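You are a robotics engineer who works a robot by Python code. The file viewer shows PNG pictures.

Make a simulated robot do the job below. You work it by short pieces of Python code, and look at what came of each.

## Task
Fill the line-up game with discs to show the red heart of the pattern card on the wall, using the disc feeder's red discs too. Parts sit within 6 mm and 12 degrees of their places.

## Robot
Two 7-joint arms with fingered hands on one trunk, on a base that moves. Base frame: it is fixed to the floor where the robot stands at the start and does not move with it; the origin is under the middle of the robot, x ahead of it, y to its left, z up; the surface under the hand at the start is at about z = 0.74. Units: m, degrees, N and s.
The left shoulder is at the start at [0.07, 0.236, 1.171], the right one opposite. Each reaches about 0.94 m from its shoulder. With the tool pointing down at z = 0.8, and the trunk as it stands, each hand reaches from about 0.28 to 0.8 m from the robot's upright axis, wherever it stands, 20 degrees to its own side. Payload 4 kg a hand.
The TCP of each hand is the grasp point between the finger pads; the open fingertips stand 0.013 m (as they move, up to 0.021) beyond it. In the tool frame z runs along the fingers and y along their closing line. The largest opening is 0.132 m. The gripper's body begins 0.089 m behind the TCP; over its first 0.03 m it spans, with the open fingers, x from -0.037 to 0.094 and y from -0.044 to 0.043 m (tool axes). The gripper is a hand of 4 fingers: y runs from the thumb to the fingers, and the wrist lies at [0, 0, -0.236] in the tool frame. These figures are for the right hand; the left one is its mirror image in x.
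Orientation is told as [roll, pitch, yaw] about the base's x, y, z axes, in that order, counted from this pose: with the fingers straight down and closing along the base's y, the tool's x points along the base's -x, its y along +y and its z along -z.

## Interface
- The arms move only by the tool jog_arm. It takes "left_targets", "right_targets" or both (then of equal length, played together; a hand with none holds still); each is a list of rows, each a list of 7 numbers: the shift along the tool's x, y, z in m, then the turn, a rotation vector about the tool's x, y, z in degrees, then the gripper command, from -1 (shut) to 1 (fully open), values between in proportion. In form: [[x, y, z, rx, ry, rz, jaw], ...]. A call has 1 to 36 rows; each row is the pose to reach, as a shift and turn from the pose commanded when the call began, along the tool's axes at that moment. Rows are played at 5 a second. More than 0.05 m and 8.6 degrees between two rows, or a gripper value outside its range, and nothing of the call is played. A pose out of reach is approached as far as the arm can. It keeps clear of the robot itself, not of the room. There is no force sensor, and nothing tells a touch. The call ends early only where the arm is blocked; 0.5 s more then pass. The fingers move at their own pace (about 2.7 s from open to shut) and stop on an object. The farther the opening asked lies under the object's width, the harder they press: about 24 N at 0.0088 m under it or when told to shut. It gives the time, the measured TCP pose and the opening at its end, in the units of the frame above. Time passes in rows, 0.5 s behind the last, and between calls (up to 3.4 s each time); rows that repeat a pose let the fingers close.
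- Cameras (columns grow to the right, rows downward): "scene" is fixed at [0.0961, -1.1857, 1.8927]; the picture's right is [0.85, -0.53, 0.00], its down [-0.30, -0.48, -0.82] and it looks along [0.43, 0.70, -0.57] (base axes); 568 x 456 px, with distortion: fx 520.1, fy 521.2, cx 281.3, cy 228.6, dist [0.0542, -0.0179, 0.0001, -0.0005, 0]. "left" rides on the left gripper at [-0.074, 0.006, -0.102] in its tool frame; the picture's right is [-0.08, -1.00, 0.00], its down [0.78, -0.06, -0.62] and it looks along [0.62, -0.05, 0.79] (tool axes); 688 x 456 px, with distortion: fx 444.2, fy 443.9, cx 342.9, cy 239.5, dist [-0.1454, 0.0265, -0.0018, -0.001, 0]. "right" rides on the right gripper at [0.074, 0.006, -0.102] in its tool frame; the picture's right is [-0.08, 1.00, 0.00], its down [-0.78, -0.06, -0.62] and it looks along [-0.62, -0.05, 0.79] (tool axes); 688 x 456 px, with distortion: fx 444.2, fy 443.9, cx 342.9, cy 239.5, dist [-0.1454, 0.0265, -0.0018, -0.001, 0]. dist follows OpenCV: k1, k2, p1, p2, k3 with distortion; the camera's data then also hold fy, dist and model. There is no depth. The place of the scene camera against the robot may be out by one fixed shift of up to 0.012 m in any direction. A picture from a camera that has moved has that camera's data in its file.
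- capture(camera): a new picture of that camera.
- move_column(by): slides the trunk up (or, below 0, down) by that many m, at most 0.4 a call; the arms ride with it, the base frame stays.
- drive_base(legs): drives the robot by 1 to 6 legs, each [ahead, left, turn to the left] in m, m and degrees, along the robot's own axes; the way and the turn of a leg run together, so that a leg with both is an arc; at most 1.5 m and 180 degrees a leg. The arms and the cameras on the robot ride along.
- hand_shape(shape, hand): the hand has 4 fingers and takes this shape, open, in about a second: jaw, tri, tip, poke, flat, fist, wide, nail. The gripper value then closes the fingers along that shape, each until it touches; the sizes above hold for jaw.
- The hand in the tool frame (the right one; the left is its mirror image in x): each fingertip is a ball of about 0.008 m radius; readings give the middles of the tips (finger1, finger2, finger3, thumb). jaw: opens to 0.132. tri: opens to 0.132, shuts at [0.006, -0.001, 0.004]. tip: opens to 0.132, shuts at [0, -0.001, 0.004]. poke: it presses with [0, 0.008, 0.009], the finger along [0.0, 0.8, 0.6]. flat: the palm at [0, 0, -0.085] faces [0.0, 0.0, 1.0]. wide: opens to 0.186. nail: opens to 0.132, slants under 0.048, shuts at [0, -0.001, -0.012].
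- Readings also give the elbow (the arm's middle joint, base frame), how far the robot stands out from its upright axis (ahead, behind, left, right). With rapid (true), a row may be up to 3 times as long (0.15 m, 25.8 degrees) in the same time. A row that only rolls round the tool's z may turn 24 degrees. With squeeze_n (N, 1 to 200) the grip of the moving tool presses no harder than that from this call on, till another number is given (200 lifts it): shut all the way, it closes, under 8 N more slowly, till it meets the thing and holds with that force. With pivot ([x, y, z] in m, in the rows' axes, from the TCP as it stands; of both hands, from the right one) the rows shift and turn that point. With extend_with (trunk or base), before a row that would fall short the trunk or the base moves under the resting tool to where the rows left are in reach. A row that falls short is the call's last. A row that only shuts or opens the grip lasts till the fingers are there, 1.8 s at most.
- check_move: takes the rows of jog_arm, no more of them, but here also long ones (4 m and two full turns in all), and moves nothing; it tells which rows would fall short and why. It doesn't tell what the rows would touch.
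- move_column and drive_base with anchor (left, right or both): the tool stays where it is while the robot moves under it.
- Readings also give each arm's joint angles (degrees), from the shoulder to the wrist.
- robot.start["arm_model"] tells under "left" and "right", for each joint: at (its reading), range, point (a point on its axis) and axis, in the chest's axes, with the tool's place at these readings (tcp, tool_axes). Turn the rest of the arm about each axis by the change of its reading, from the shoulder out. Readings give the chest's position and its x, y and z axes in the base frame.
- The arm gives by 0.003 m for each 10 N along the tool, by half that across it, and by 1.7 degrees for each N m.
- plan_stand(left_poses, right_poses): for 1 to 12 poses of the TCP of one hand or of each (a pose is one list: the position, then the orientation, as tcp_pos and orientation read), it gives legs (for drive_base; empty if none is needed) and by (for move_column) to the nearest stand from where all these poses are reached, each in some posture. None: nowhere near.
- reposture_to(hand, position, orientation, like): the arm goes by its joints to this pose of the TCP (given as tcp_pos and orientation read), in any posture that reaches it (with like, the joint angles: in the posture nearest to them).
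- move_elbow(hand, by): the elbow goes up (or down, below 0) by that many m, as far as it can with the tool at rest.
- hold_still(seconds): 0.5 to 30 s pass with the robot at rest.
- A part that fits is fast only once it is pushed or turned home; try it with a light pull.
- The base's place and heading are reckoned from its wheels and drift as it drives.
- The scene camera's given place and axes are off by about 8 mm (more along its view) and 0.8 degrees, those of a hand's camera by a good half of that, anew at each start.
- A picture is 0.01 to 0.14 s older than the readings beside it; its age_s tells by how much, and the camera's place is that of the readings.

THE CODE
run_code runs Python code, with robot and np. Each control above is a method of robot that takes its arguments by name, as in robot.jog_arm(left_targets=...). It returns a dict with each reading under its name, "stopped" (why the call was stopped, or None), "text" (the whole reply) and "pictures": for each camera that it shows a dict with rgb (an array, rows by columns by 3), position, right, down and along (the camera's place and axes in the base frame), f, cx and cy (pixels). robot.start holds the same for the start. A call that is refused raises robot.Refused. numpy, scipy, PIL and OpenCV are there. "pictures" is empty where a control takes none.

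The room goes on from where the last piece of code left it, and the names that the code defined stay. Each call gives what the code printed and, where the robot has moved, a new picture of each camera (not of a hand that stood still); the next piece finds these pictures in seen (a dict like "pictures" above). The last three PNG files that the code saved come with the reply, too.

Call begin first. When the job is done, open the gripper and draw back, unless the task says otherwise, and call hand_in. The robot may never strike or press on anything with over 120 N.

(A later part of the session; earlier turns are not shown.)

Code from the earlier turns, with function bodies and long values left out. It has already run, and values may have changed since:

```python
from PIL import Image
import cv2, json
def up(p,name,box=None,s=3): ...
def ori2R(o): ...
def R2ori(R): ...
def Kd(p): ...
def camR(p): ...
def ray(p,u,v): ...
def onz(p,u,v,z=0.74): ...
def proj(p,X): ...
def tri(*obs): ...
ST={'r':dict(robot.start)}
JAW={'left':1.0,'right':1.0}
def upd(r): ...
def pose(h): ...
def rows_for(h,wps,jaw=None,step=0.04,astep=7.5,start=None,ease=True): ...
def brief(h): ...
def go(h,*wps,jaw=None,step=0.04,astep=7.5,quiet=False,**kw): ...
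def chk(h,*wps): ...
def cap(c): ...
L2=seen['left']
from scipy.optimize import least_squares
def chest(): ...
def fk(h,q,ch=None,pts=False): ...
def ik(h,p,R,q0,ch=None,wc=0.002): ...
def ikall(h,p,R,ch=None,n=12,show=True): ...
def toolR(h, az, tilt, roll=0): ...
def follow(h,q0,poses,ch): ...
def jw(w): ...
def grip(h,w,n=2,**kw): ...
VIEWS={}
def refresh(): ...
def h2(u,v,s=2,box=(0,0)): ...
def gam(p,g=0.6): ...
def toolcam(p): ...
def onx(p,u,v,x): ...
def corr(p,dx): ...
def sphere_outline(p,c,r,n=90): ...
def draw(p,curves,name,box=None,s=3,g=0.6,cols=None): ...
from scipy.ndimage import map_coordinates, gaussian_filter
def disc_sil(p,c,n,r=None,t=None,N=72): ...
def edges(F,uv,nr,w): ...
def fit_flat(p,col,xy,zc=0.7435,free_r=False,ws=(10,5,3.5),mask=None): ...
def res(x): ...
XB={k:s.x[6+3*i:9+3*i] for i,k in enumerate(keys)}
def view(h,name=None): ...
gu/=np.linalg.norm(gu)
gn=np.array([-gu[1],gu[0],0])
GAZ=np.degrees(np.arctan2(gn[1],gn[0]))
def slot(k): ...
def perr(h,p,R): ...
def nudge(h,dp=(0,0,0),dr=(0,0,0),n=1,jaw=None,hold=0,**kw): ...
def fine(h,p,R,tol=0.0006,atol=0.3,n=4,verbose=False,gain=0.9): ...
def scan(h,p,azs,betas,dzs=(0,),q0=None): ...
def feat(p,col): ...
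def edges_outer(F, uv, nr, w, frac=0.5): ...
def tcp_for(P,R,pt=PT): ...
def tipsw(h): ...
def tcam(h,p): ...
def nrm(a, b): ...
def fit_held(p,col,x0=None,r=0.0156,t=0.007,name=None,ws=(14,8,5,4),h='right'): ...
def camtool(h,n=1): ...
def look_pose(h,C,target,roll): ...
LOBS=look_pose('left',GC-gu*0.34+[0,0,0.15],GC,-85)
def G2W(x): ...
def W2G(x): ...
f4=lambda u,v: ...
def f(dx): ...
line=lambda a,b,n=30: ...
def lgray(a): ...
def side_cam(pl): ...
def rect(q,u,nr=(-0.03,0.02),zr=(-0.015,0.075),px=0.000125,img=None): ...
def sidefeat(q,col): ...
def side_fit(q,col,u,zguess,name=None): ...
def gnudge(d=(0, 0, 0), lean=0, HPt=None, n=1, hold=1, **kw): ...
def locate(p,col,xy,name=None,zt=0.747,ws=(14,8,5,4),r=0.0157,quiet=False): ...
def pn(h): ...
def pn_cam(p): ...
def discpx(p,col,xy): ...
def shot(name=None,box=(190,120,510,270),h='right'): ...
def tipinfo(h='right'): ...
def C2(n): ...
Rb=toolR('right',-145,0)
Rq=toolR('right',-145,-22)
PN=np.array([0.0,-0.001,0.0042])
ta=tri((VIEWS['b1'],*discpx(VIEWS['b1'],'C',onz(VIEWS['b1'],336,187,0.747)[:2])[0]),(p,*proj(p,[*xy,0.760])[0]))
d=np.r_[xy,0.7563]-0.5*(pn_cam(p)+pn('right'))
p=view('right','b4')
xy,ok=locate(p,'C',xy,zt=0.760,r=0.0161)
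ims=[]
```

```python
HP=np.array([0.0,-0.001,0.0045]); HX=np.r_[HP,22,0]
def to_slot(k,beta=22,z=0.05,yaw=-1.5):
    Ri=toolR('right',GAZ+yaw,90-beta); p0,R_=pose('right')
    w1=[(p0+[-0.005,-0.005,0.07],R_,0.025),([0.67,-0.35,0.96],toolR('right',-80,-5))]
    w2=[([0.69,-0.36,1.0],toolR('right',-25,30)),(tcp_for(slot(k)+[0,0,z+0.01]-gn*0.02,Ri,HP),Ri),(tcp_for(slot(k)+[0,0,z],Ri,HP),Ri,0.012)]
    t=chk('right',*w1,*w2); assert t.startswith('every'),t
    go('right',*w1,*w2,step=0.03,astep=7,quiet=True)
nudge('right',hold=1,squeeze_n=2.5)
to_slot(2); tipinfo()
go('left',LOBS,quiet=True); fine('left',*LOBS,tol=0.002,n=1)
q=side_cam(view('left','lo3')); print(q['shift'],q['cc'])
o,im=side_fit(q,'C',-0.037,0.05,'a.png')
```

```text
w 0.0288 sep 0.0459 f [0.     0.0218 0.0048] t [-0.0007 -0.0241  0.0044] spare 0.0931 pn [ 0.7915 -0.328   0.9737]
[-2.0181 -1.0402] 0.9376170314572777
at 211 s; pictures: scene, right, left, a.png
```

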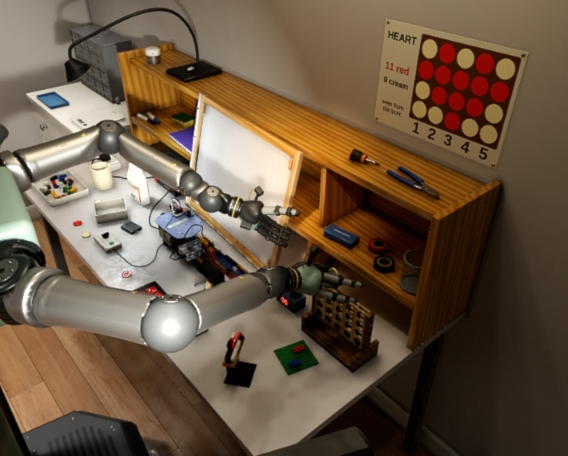

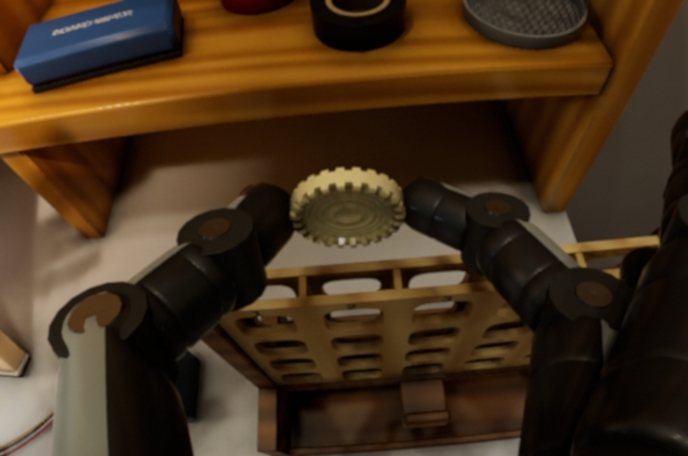

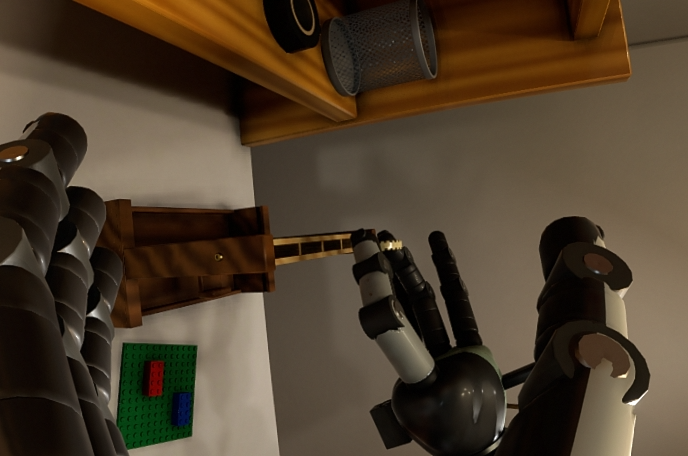

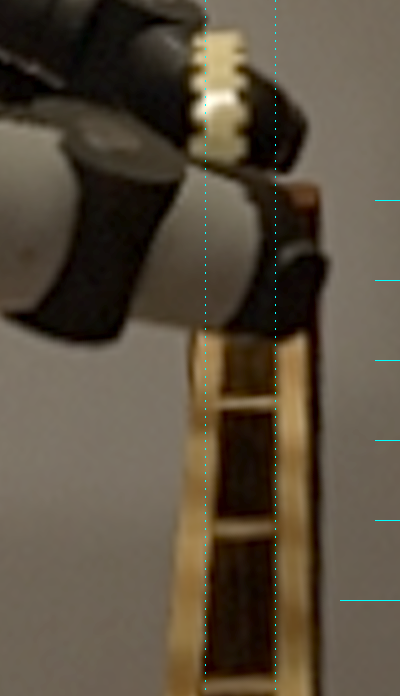

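```python
from scipy.ndimage import label as cclabel, binary_opening
def sidefeat(q,col):
    a=gaussian_filter(q['rgb'].astype(np.float32),(0.4,0.4,0)); R_,G_,B_=a[...,0],a[...,1],a[...,2]
    if col=='R': return ((R_-G_)/(R_+G_+15)/0.45).astype(np.float32)
    return np.minimum(G_/135,np.clip((G_/(R_+1)-0.70)/0.125,0,3)).astype(np.float32)
def side_fit(q,col,u,zguess,name=None):
    zr=(-0.012,max(0.045,zguess+0.028)); im,ns,zs=rect(q,u,zr=zr); F,_,_=rect(q,u,zr=zr,img=sidefeat(q,col)); out=None
    M=F>1
    if col=='R': M|=(rect(q,u,zr=zr,img=q['rgb'].min(2).astype(np.float32))[0]>170)   # glints
    M&=(np.abs(ns)<0.016)[None,:]&(zs>zguess-0.02)[:,None]&(zs<zguess+0.026)[:,None]
    M=binary_opening(M,np.ones((9,21))); lab,nl=cclabel(M); pts=[]
    if nl:
        k=np.bincount(lab.ravel())[1:].argmax()+1; M=lab==k; rows=np.nonzero(M.sum(1)>20)[0]
        if len(rows)>60:
            zt=zs[rows[0]]; zc=zt-0.0168
            for i in rows[10:min(len(rows)-8,130)]:
                j=np.nonzero(M[i])[0]; pts.append((zs[i],ns[j[-1]],ns[j[0]]))
            pts=np.array(pts); mid=pts[:,1:].mean(1); zm=pts[:,0].mean()
            s=least_squares(lambda y:(y[0]+y[1]*(pts[:,0]-zm)-mid)*1000,[mid.mean(),0],loss='cauchy',f_scale=0.3,x_scale=[.001,.01])
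            out=dict(n=s.x[0],zm=zm,z=zc,lean=np.degrees(np.arctan(s.x[1])),thick=np.median(pts[:,1]-pts[:,2]),len=zt-zs[rows[-1]])
            out={k:round(float(v),4) for k,v in out.items()}
    im=gam({'rgb':im},0.7).copy()
    for n_ in (-0.0044,0.0044):
        j=int(round((n_-ns[0])/0.000125)); im[::8,j]=(0,255,255); im[1::8,j]=(0,255,255)
    for z_,a_,b_ in pts[::6]:
        for v in (a_,b_): im[int(round((zs[0]-z_)/0.000125)),int(round((v-ns[0])/0.000125))]=(255,0,255)
    for z_ in np.arange(0,0.06,0.01):
        i=int(round((zs[0]-z_)/0.000125))
        if 0<=i<len(im): im[i,-(60 if z_==0 else 25):]=(0,255,255)
    if name: Image.fromarray(im).save(name)
    return out,im
o,im=side_fit(q,'C',-0.037,0.05); print(o)
def held_u(p,k):
    # lateral offset of the held disc from the slot's middle, from the right camera
    return W2G(pn_cam(p))[0]-0.037*(k-3)
p=view('right','m2'); print(held_u(p,2),W2G(pn('right')))
gnudge([-held_u(p,2),-o['n'],0.023-o['z']],n=5)
q=side_cam(view('left')); o,im=side_fit(q,'C',-0.037,0.023,'a.png'); print(o)
p=view('right','m3'); print(held_u(p,2),W2G(pn('right')), W2G(tipsw('right')))
```

```text
{'n': -0.0028, 'zm': 0.0657, 'z': 0.0538, 'lean': -0.3076, 'thick': 0.004, 'len': 0.0095}
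0.0006153082274662977 [-0.0357 -0.0001  0.0481]
{'n': -0.0001, 'zm': 0.0362, 'z': 0.0243, 'lean': -0.5274, 'thick': 0.0036, 'len': 0.0095}
-0.0006887896565395679 [-0.0361  0.0016  0.0196] [[ 0.0581 -0.0003  0.0436]
 [-0.0133  0.0016  0.0193]
 [ 0.0565 -0.0177  0.0006]
 [-0.0592  0.0021  0.0189]]
at 212 s; pictures: scene, right, a.png
```

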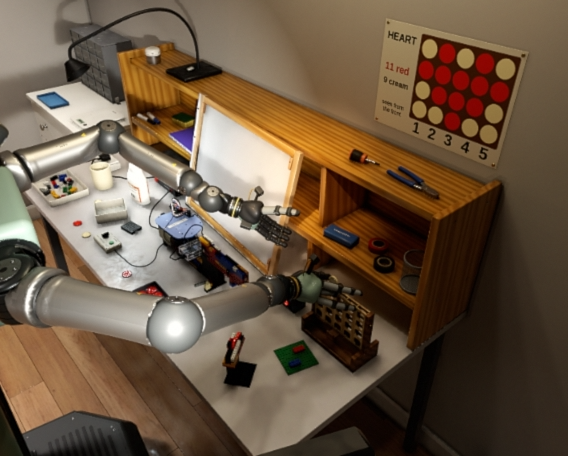

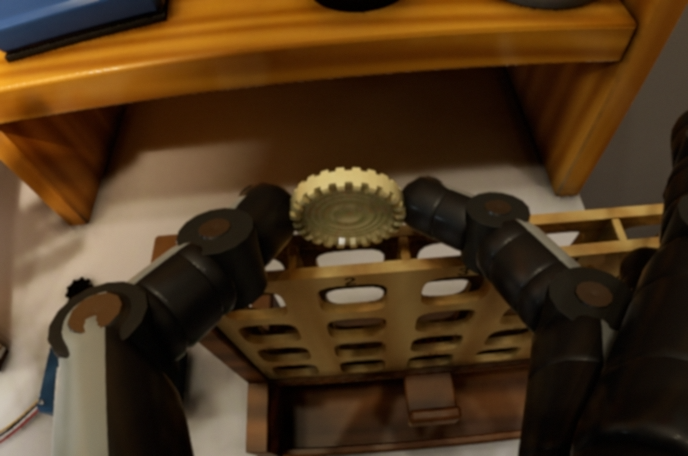

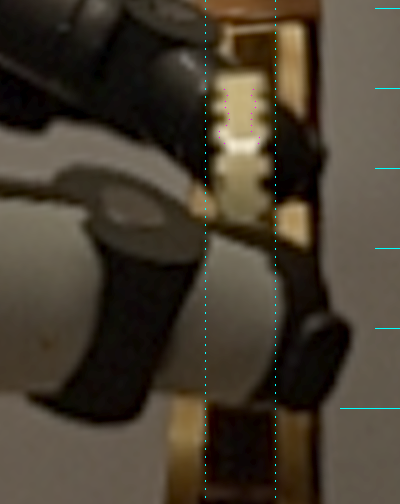

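```python
gnudge([0,0,-0.0105],n=4)
q=side_cam(view('left')); o,im=side_fit(q,'C',-0.037,0.014); print(o)
p=view('right','m4'); print(W2G(tipsw('right'))); tipinfo()
b=cv2.resize(gam(p,0.55)[140:290,230:470],None,fx=3,fy=3,interpolation=cv2.INTER_CUBIC)
def side_by(*ims):
    H=max(i.shape[0] for i in ims); return np.hstack([np.pad(i,((0,H-i.shape[0]),(0,4),(0,0))) for i in ims])
Image.fromarray(side_by(im,b)).save('a.png')
```

```text
{'n': 0.0, 'zm': 0.0236, 'z': 0.0124, 'lean': -0.6657, 'thick': 0.0045, 'len': 0.0111}
[[ 0.0569  0.0006  0.0331]
 [-0.0145  0.0025  0.0088]
 [ 0.0553 -0.0168 -0.0099]
 [-0.0604  0.0029  0.0084]]
   w 0.0288 sep 0.0459 f [0.     0.0218 0.0048] t [-0.0007 -0.0241  0.0044] spare 0.0931 pn [ 0.7947 -0.3256  0.9342]
at 214 s; pictures: scene, right, a.png
```

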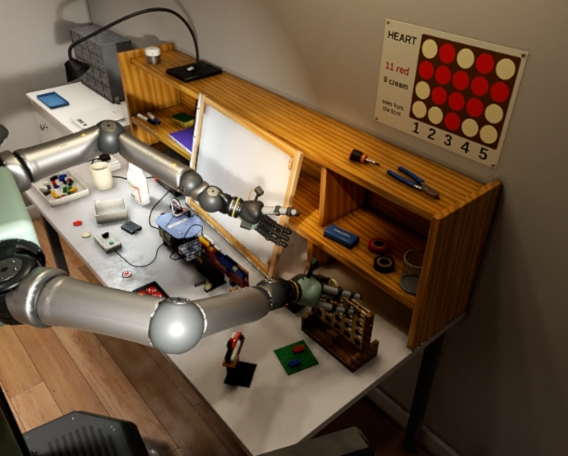

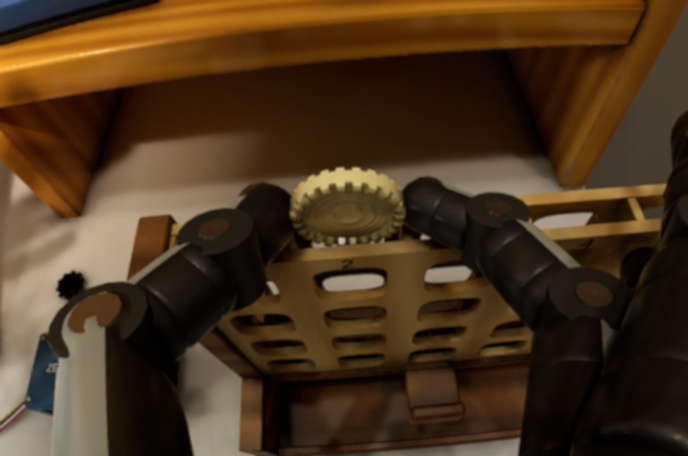

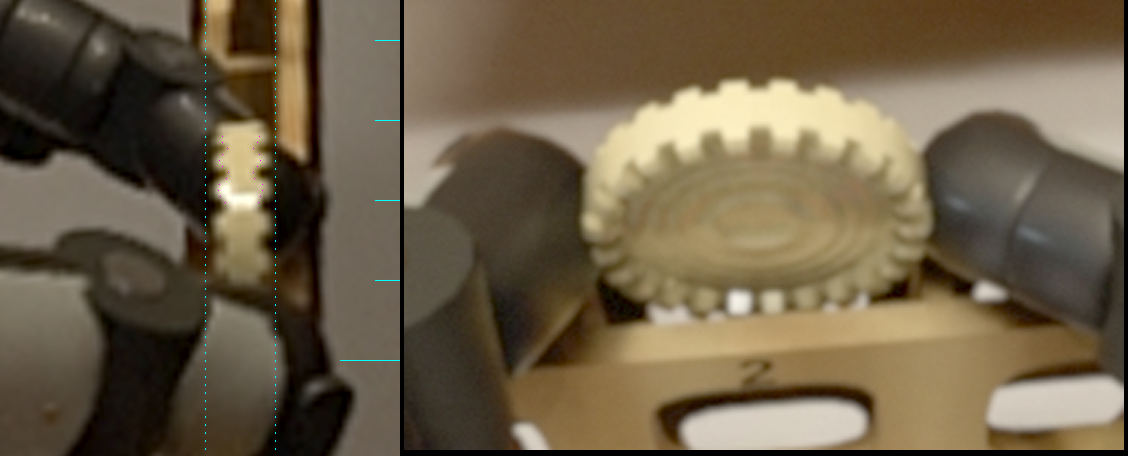

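```python
gnudge([0,0,-0.0012])
q=side_cam(view('left')); o,im=side_fit(q,'C',-0.037,0.013); print(o); tipinfo()
p=view('right','m5'); b=cv2.resize(gam(p,0.55)[140:290,230:470],None,fx=3,fy=3,interpolation=cv2.INTER_CUBIC)
Image.fromarray(side_by(im,b)).save('a.png')
if abs(o['n'])<0.0007:
    grip('right',0.044,3)
    p0,R_=pose('right')
    go('right',(p0+[0,0,0.012],None),(p0-gn*0.07+[0,0,0.025],toolR('right',GAZ,62)),step=0.02,quiet=True)
```

```text
{'n': -0.0002, 'zm': 0.0229, 'z': 0.0116, 'lean': 1.0098, 'thick': 0.0039, 'len': 0.0106}
   w 0.0288 sep 0.0459 f [0.     0.0218 0.0048] t [-0.0007 -0.0241  0.0044] spare 0.0931 pn [ 0.7944 -0.3253  0.9328]
right width 0.0439 tips [[0.0228, 0.0946, -0.0059], [0.0001, 0.0279, 0.0055], [-0.0221, 0.0993, -0.0086], [-0.0005, -0.0335, 0.0039]] None
at 219 s; pictures: scene, right, a.png
```

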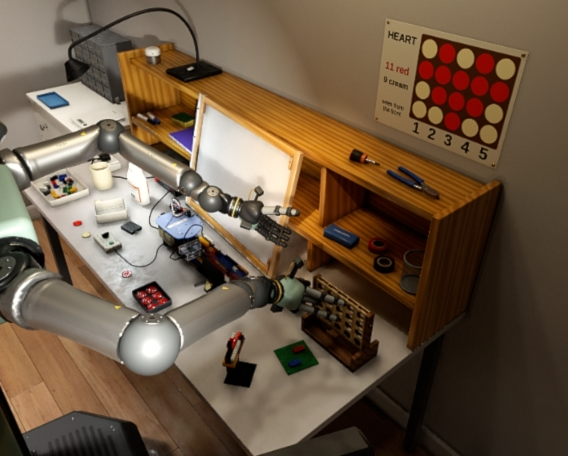

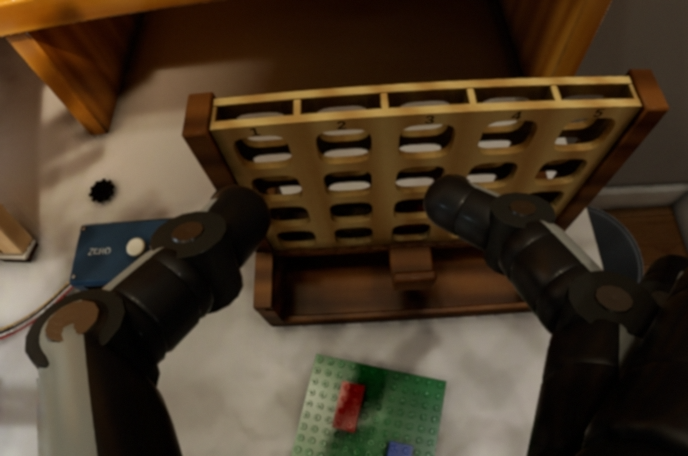

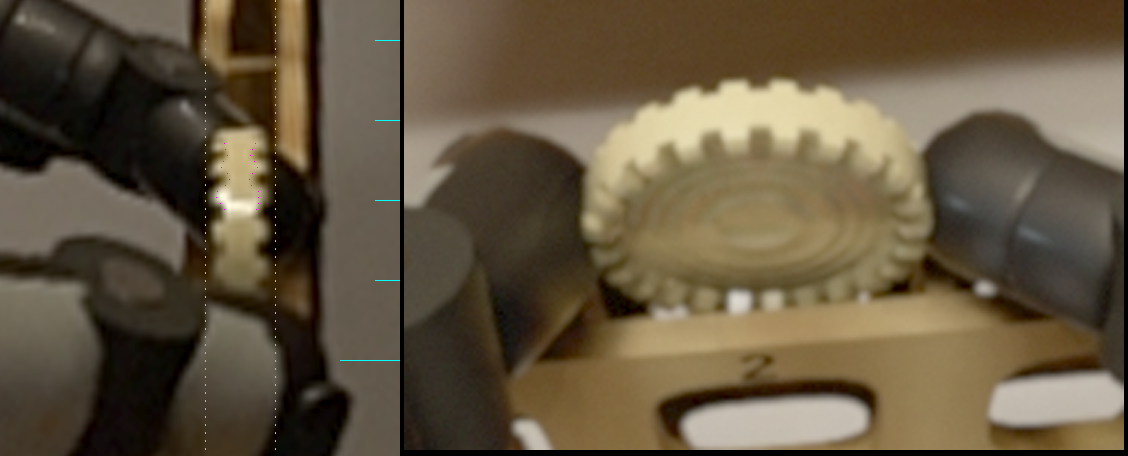

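```python
PLACED={1:[],2:['C'],3:['R'],4:[],5:[]}
L2c=corr(L2,np.array([0.004,-0.004,0,0,0,0]))
for uv,z in (((440,180),0.872),((567,169),0.872),((545,177),0.83),((475,186),0.838),((448,200),0.745),((382,271),0.777)): print(uv,onz(L2,*uv,z))
go('right',([0.64,-0.30,1.0],toolR('right',5,35)),([0.50,-0.12,0.93],toolR('right',5,5)),quiet=True)
scan('right',[0.4734,-0.0735,0.76],(5,),(25,),(0,)); scan('right',[0.4354,-0.074,0.76],(5,),(25,),(0,))
S=cap('scene'); up(gam(S,0.55),'a.png',(295,265,390,380),7)
```

```text
(440, 180) [0.6065 0.0121 0.872 ]
(567, 169) [ 0.625  -0.0987  0.872 ]
(545, 177) [ 0.6237 -0.1     0.83  ]
(475, 186) [ 0.6086 -0.029   0.838 ]
(448, 200) [ 0.6035 -0.0304  0.745 ]
(382, 271) [0.5233 0.0422 0.777 ]
dz 0 beta 25 5:16
dz 0 beta 25 5:19
at 222 s; pictures: scene, right, a.png
```

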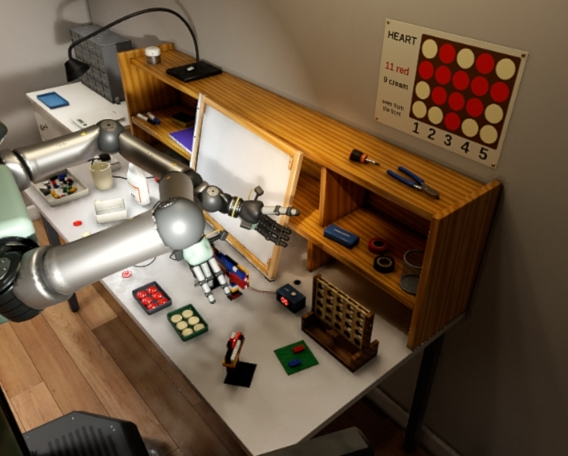

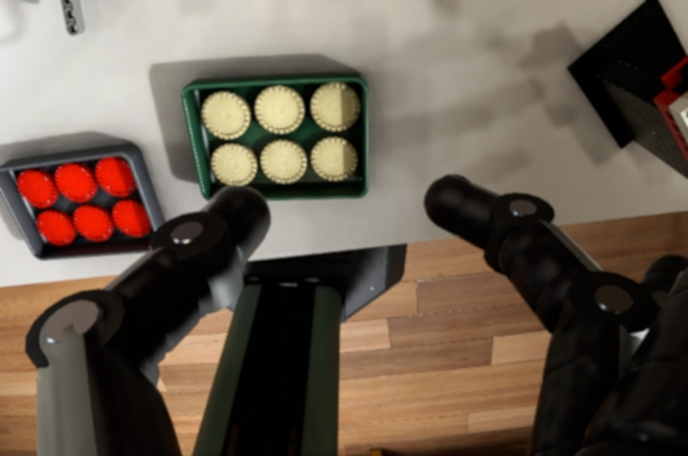

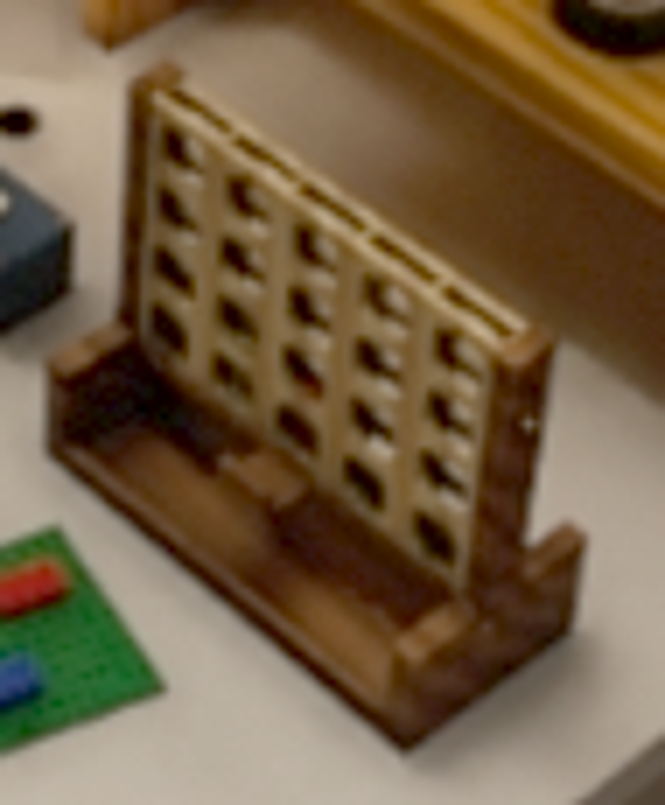

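```python
LPARK=(np.array([0.64,0.16,1.10]),LOBS[1])
t=chk('left',LPARK); print(t[:60]); go('left',LPARK,quiet=True)
def locate3(p,col,xyz,r=0.016,name=None,ws=(10,6,4,4),zsd=0.002):
    # centre of the top face, its height told by the apparent size
    F=feat(p,'Rn' if col=='R' else col); x=np.array(xyz,float); z0=x[2]; o=np.array(p['position'])
    th=np.linspace(0,2*np.pi,96,endpoint=False); rad=np.c_[np.cos(th),np.sin(th),0*th]
    ring=lambda y:proj(p,y+r*rad)
    for w in ws:
        uv=ring(x); tg=np.roll(uv,-1,0)-np.roll(uv,1,0); nr=np.c_[tg[:,1],-tg[:,0]]; nr/=np.linalg.norm(nr,axis=1)[:,None]
        nr*=np.sign(np.einsum('ij,ij->i',nr,uv-uv.mean(0)))[:,None]
        v=o-(x+r*rad); v/=np.linalg.norm(v,axis=1)[:,None]
        E,gm=edges_outer(F,uv,nr,max(2.5,w*min(1,np.ptp(uv[:,0])/100))); ok=(np.einsum('ij,ij->i',v,rad)<0.2)&(gm>0.35*np.percentile(gm,80))
        s=least_squares(lambda y:np.r_[np.einsum('ij,ij->i',ring(y)-E,nr)[ok],(y[2]-z0)/zsd*2],x,loss='soft_l1',x_scale=0.001); x=s.x
    return x,float(np.median(np.abs(s.fun))),ring(x)
p=view('right','t3')
CD={k:locate(p,'C',XB[k][:2],zt=0.7485,ws=(5,4,3),r=0.016)[0] for k in ('c1','c2','c3','c4','c5','c6')}
Rt=toolR('right',4.5,-25)
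PN=np.array([0.005,-0.002,0.0135])  # nail corner
xy=CD['c5']
go('right',(tcp_for([*xy,0.85],Rt,PN),Rt),(tcp_for([*xy,0.772],Rt,PN),Rt,0.015),jaw=jw(0.021),step=0.025,quiet=True); tipinfo()
p=view('right','t4'); xy,ok=locate(p,'C',xy,zt=0.7485,ws=(6,4,3),r=0.016); print(locate3(p,'C',[*xy,0.7485])[:2],pn_cam(p))
draw(p,[proj(p,np.r_[xy,0.7485]+0.016*np.c_[np.cos(np.linspace(0,6.28,60)),np.sin(np.linspace(0,6.28,60)),np.zeros(60)])],'a.png',(150,20,530,260),3);
```

```text
every row is in reach
left fingertips at the last pose, as n
  disc C [ 0.4687 -0.0357] res 0.34 n 61 colour 0.41 True
  disc C [ 0.4725 -0.0731] res 0.79 n 67 colour 0.42 True
  disc C [ 0.475  -0.1098] res 0.29 n 72 colour 0.42 True
  disc C [ 0.4327 -0.0376] res 0.46 n 62 colour 0.4 True
  disc C [ 0.4349 -0.0739] res 0.22 n 59 colour 0.41 True
  disc C [ 0.4379 -0.1098] res 0.29 n 64 colour 0.41 True
   w 0.0202 sep 0.0381 f [-0.0001  0.0185  0.0048] t [ 0.0002 -0.0196  0.0038] spare 0.1027 pn [ 0.438  -0.0763  0.7716]
  disc C [ 0.4327 -0.0752] res 0.91 n 59 colour 0.44 True
(array([ 0.4386, -0.0752,  0.7529]), 0.47965211563519283) [ 0.4364 -0.0772  0.7714]
at 228 s; pictures: scene, right, left, a.png
```

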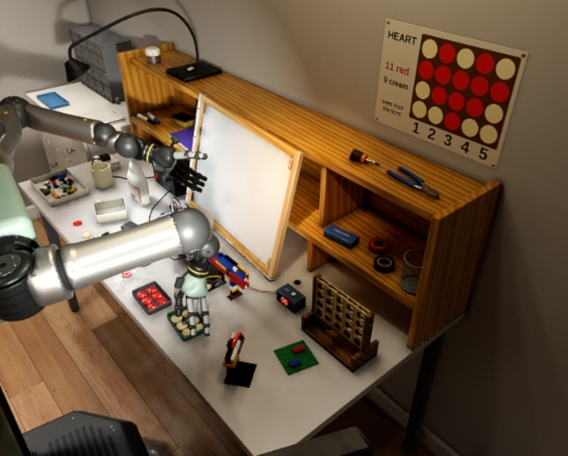

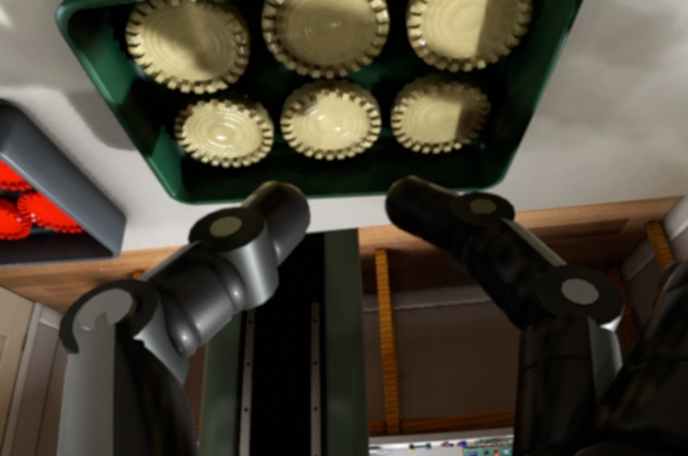

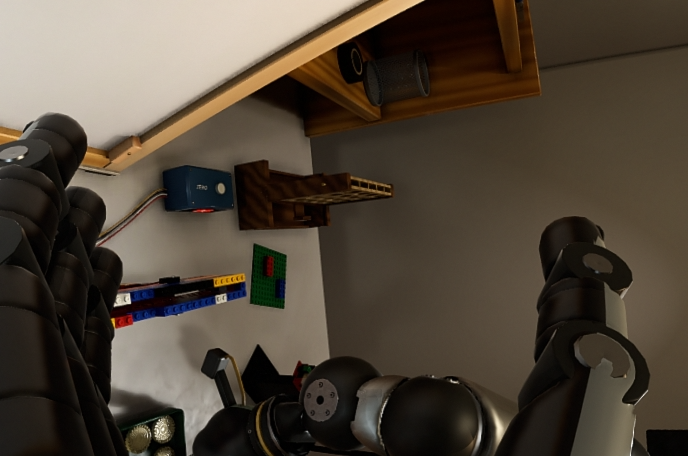

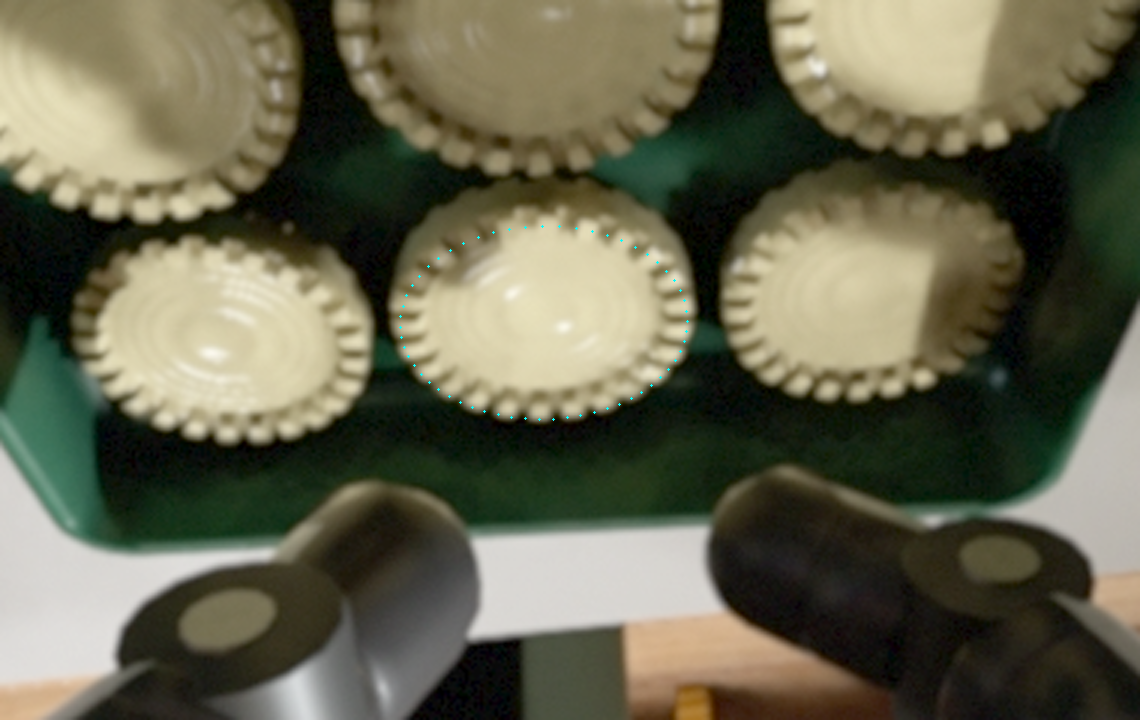

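```python
grip('right',0.0165,3,squeeze_n=6); tipinfo()
for r_ in (0.0163,0.0166,0.0169): print(r_,locate3(p,'C',[*xy,0.7485],r=r_)[:2])
RC=0.0166
xy,ok=locate(p,'C',xy,zt=0.7485,ws=(6,4,3),r=RC)
d=np.r_[xy,0.753]-0.5*(pn_cam(p)+pn('right')); nudge('right',d,n=4,hold=1)
p=view('right','t5'); print(pn_cam(p),pn('right'))
draw(p,[proj(p,np.r_[xy,0.7485]+RC*np.c_[np.cos(np.linspace(0,6.28,60)),np.sin(np.linspace(0,6.28,60)),np.zeros(60)])],'a.png',(200,100,490,260),4);
```

```text
right width 0.0164 tips [[0.0227, 0.1017, -0.0124], [0.0001, 0.015, 0.0044], [-0.0218, 0.1022, -0.0115], [0.0, -0.0169, 0.0023]] None
   w 0.0164 sep 0.0319 f [0.0001 0.015  0.0044] t [ 0.     -0.0169  0.0023] spare 0.1017 pn [ 0.438  -0.0763  0.7716]
0.0163 (array([ 0.4366, -0.0752,  0.7511]), 0.4798078807816963)
0.0166 (array([ 0.4346, -0.0752,  0.7493]), 0.475821234609053)
0.0169 (array([ 0.4329, -0.0752,  0.7477]), 0.47630326439067117)
  disc C [ 0.4335 -0.0752] res 0.39 n 59 colour 0.44 True
[ 0.4306 -0.0747  0.7515] [ 0.4332 -0.0748  0.7512]
at 230 s; pictures: scene, right, a.png
```

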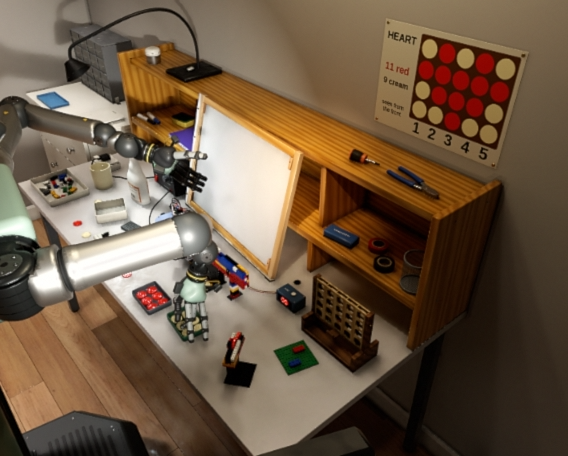

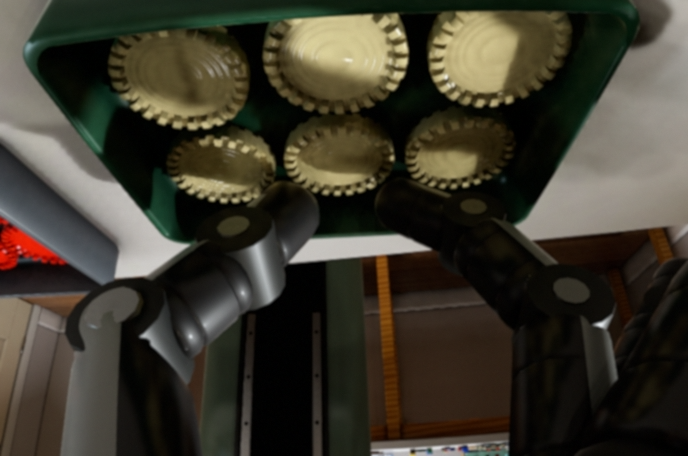

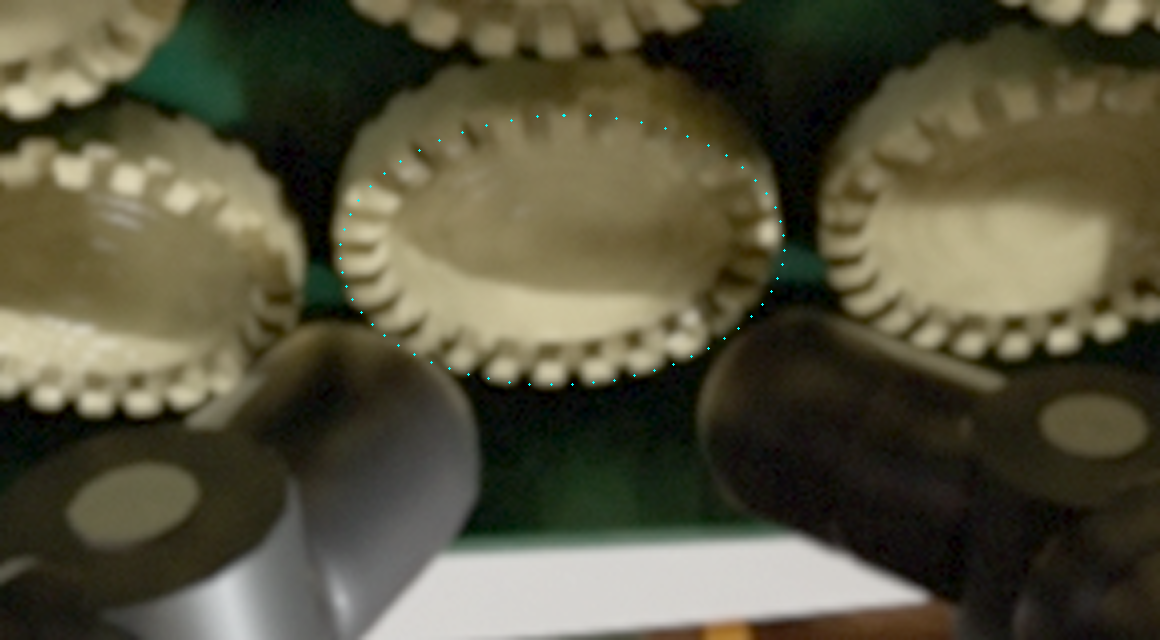

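```python
grip('right',0.0182,3); tipinfo(); B3=(220,110,470,240); ims=[]
def dpx(p,col,xy,zt,r):
    x,ok=locate(p,col,xy,quiet=True,ws=(8,5,4),zt=zt,r=r); return proj(p,np.r_[x,zt])[0],x
for i,dz in enumerate((-0.003,-0.002,-0.0015,-0.0015)):
    nudge('right',[0.0007 if i==0 else 0,0,dz],hold=1); p=view('right','t6'); print(pn_cam(p)); tipinfo(); ims.append(gam(p,0.55)[B3[1]:B3[3],B3[0]:B3[2]])
def grid(ims,name='a.png',s=2.8,nc=2):
    while len(ims)%nc: ims=ims+[ims[0]*0]
    up(np.vstack([np.hstack(ims[i:i+nc]) for i in range(0,len(ims),nc)]),name,None,s)
grid(ims)
```

```text
right width 0.0177 tips [[0.0232, 0.1033, -0.0123], [-0.0002, 0.0171, 0.0048], [-0.0228, 0.101, -0.0108], [0.0, -0.0189, 0.0033]] None
   w 0.0177 sep 0.036 f [-0.0002  0.0171  0.0048] t [ 0.     -0.0189  0.0033] spare 0.1033 pn [ 0.4333 -0.0747  0.7513]
[ 0.433  -0.0747  0.7482]
   w 0.0178 sep 0.0354 f [-0.0002  0.0171  0.0048] t [-0.0006 -0.0183  0.0042] spare 0.1033 pn [ 0.4343 -0.0743  0.748 ]
[ 0.4315 -0.0741  0.7471]
   w 0.0192 sep 0.0355 f [-0.0002  0.0171  0.0048] t [-0.0001 -0.0184  0.0026] spare 0.1033 pn [ 0.4354 -0.0742  0.7481]
[ 0.4318 -0.0743  0.7468]
   w 0.0179 sep 0.0366 f [-0.0002  0.0171  0.0048] t [-0.0001 -0.0195  0.0037] spare 0.1033 pn [ 0.4356 -0.0745  0.7478]
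[ 0.4317 -0.0739  0.7466]
   w 0.0184 sep 0.0346 f [-0.0002  0.0171  0.0048] t [-0.0002 -0.0175  0.005 ] spare 0.1033 pn [ 0.4345 -0.0737  0.7463]
at 233 s; pictures: scene, right, a.png
```

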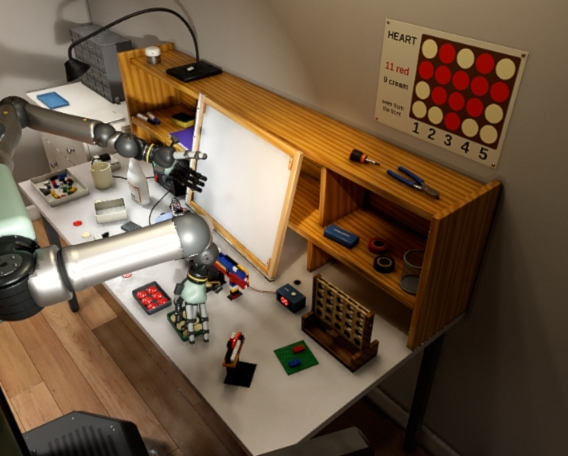

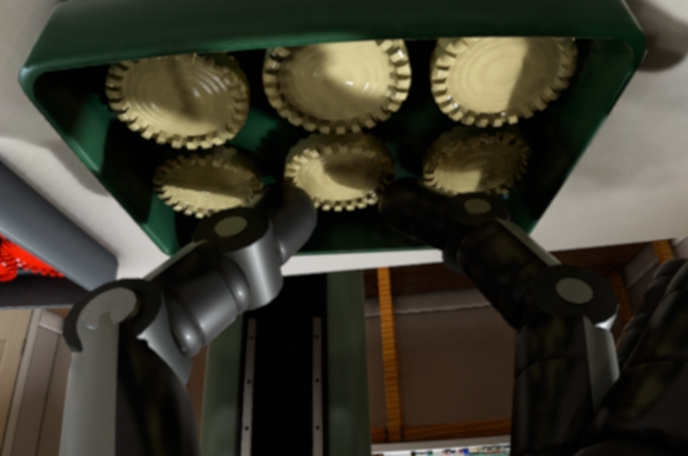

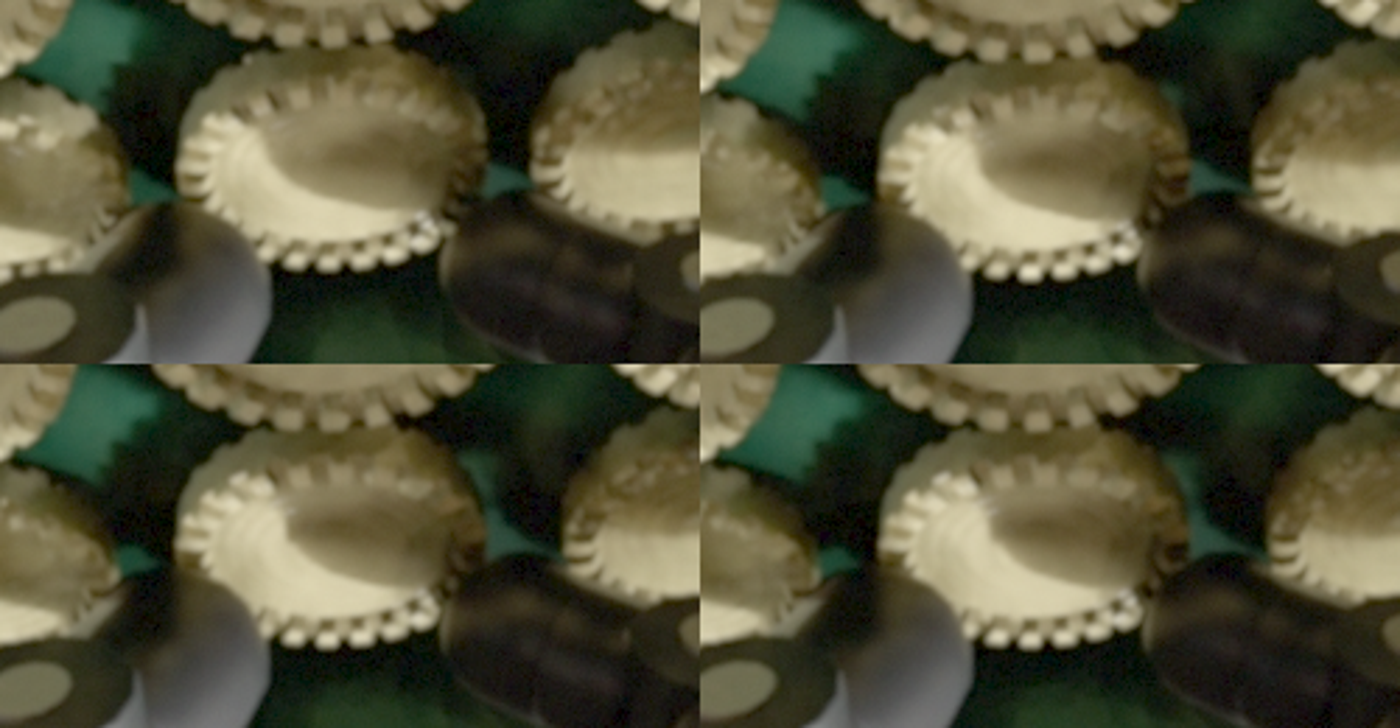

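```python
ims=[]
grip('right',0.0,2,squeeze_n=5); tipinfo(); ims.append(shot(box=B3))
grip('right',0.0,2); tipinfo(); ims.append(shot(box=B3))
nudge('right',[0,0,0.008],n=4,hold=1); tipinfo(); ims.append(shot('t7',B3))
nudge('right',[0,0,0.008],n=2,hold=2); tipinfo(); ims.append(shot('t8',B3))
grid(ims)
```

```text
right width 0.0073 tips [[0.0232, 0.1033, -0.0123], [0.0, 0.0158, 0.0078], [-0.0228, 0.101, -0.0108], [0.0005, -0.0151, 0.0051]] None
   w 0.0073 sep 0.0309 f [0.     0.0158 0.0078] t [ 0.0005 -0.0151  0.0051] spare 0.1033 pn [ 0.4345 -0.0743  0.7489]
right width 0.0099 tips [[0.0227, 0.0925, -0.0039], [-0.0004, 0.016, 0.0067], [-0.0228, 0.0893, -0.0011], [-0.0004, -0.0153, 0.0039]] None
   w 0.0099 sep 0.0313 f [-0.0004  0.016   0.0067] t [-0.0004 -0.0153  0.0039] spare 0.0925 pn [ 0.4344 -0.0743  0.7485]
   w 0.0 sep 0.017 f [0.0001 0.0081 0.0057] t [ 0.0002 -0.0089  0.004 ] spare 0.0981 pn [ 0.4346 -0.0742  0.7516]
   w 0.0 sep 0.0128 f [-0.0002  0.0059  0.005 ] t [-0.0001 -0.0069  0.0035] spare 0.0906 pn [ 0.4352 -0.0759  0.7605]
at 238 s; pictures: scene, right, a.png
```

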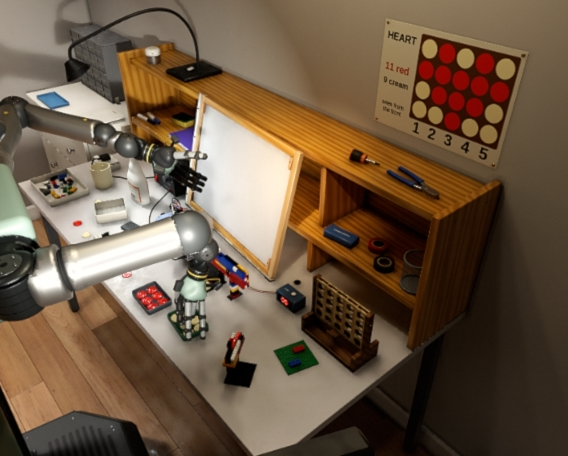

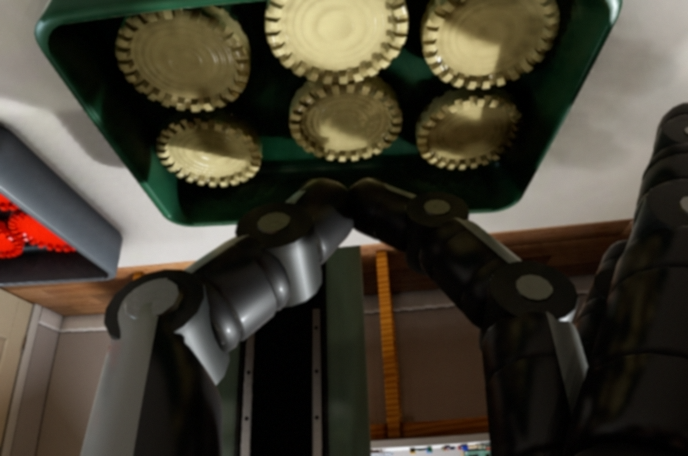

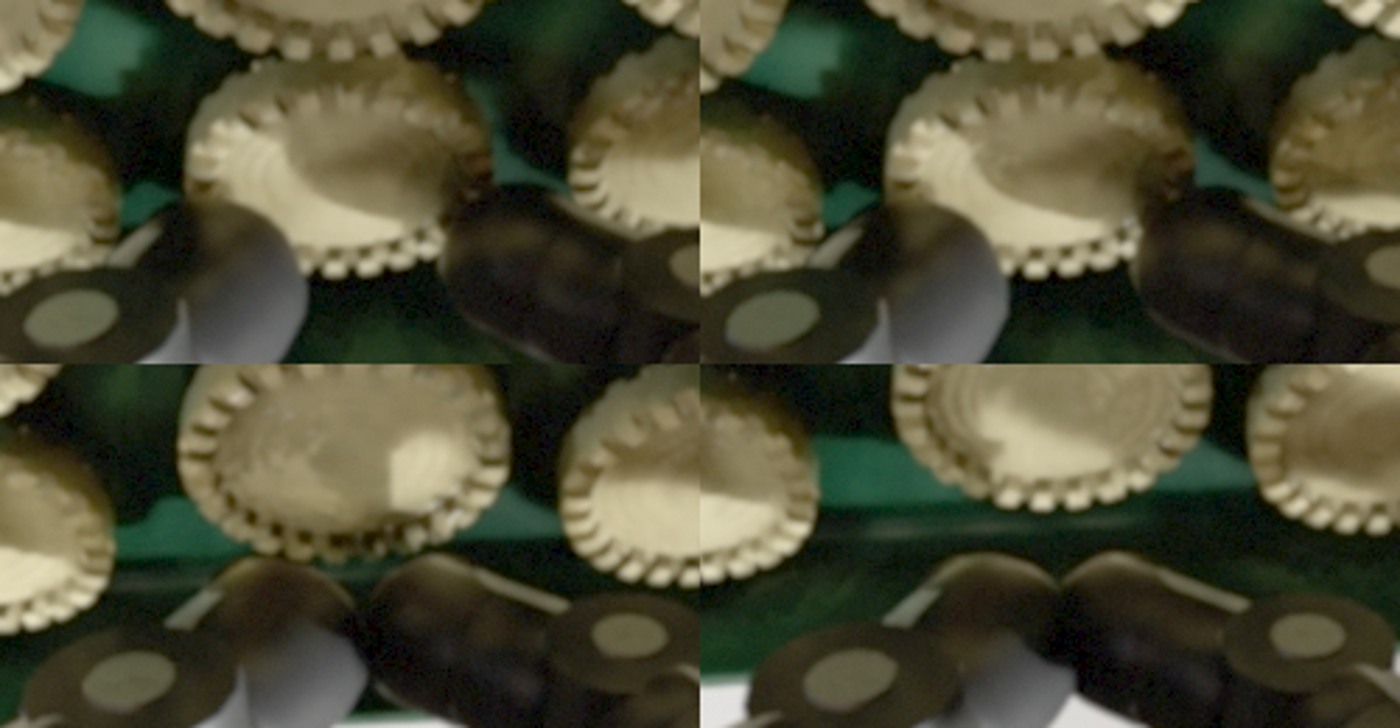

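```python
grip('right',0.02,2)
Rv=toolR('right',-81,0); Tv=np.array([0.60,-0.24,1.0])
go('right',(pose('right')[0]+[0,0,0.05],None,0.02),([0.48,-0.12,0.93],toolR('right',-10,0)),(Tv,Rv),quiet=True)
LV=look_pose('left',Tv-gu*0.21+[0,0,-0.004],Tv+[0,0,-0.004],-85); print(LV[0],LV[0]-0.236*LV[1][:,2])
t=chk('left',LV); print(t[:200])
if t.startswith('every'):
    go('left',LV,quiet=True); ims=[]
    for sh,w in (('tip',0.018),('nail',0.028)):
        if sh!='tip': upd(robot.hand_shape(shape=sh,hand='right'))
        grip('right',w,3); grip('right',w,2); pl=view('left','fg_'+sh); VIEWS['fg_'+sh]['rt']=tipsw('right'); VIEWS['fg_'+sh]['rp']=pose('right')
        im=Image.fromarray(gam(pl,0.45)).crop((280,130,440,370)).rotate(90,expand=True); ims.append(np.array(im.resize((im.width*5,im.height*5),Image.BICUBIC)))
    Image.fromarray(np.vstack(ims)).save('a.png')
```

```text
right width 0.0203 tips [[0.0232, 0.0995, -0.01], [-0.0002, 0.0179, 0.0051], [-0.0222, 0.097, -0.0085], [0.0009, -0.0203, 0.0037]] None
[ 0.5919 -0.1568  0.9985] [0.4207 0.0051 0.9865]
every row is in reach
left fingertips at the last pose, as now bent (base frame): [[0.622, -0.139, 0.929], [0.606, -0.156, 0.925], [0.591, -0.172, 0.922], [0.585, -0.165, 1.073]]
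right width 0.018 tips [[0.0226, 0.103, -0.0116], [0.0004, 0.0164, 0.0047], [-0.0231, 0.1022, -0.0108], [0.0006, -0.0184, 0.0038]] None
right width 0.018 tips [[0.0226, 0.103, -0.0116], [0.0004, 0.0164, 0.0047], [-0.0231, 0.1022, -0.0108], [0.0006, -0.0184, 0.0038]] None
right width 0.0277 tips [[0.0228, 0.1012, -0.0103], [-0.0001, 0.0224, -0.0117], [-0.0234, 0.1003, -0.0105], [-0.0001, -0.0239, -0.0113]] None
right width 0.0284 tips [[0.0239, 0.1014, -0.0116], [-0.0001, 0.0224, -0.0117], [-0.0234, 0.1003, -0.0105], [-0.0001, -0.0239, -0.0113]] None
at 253 s; pictures: scene, right, left, a.png
```

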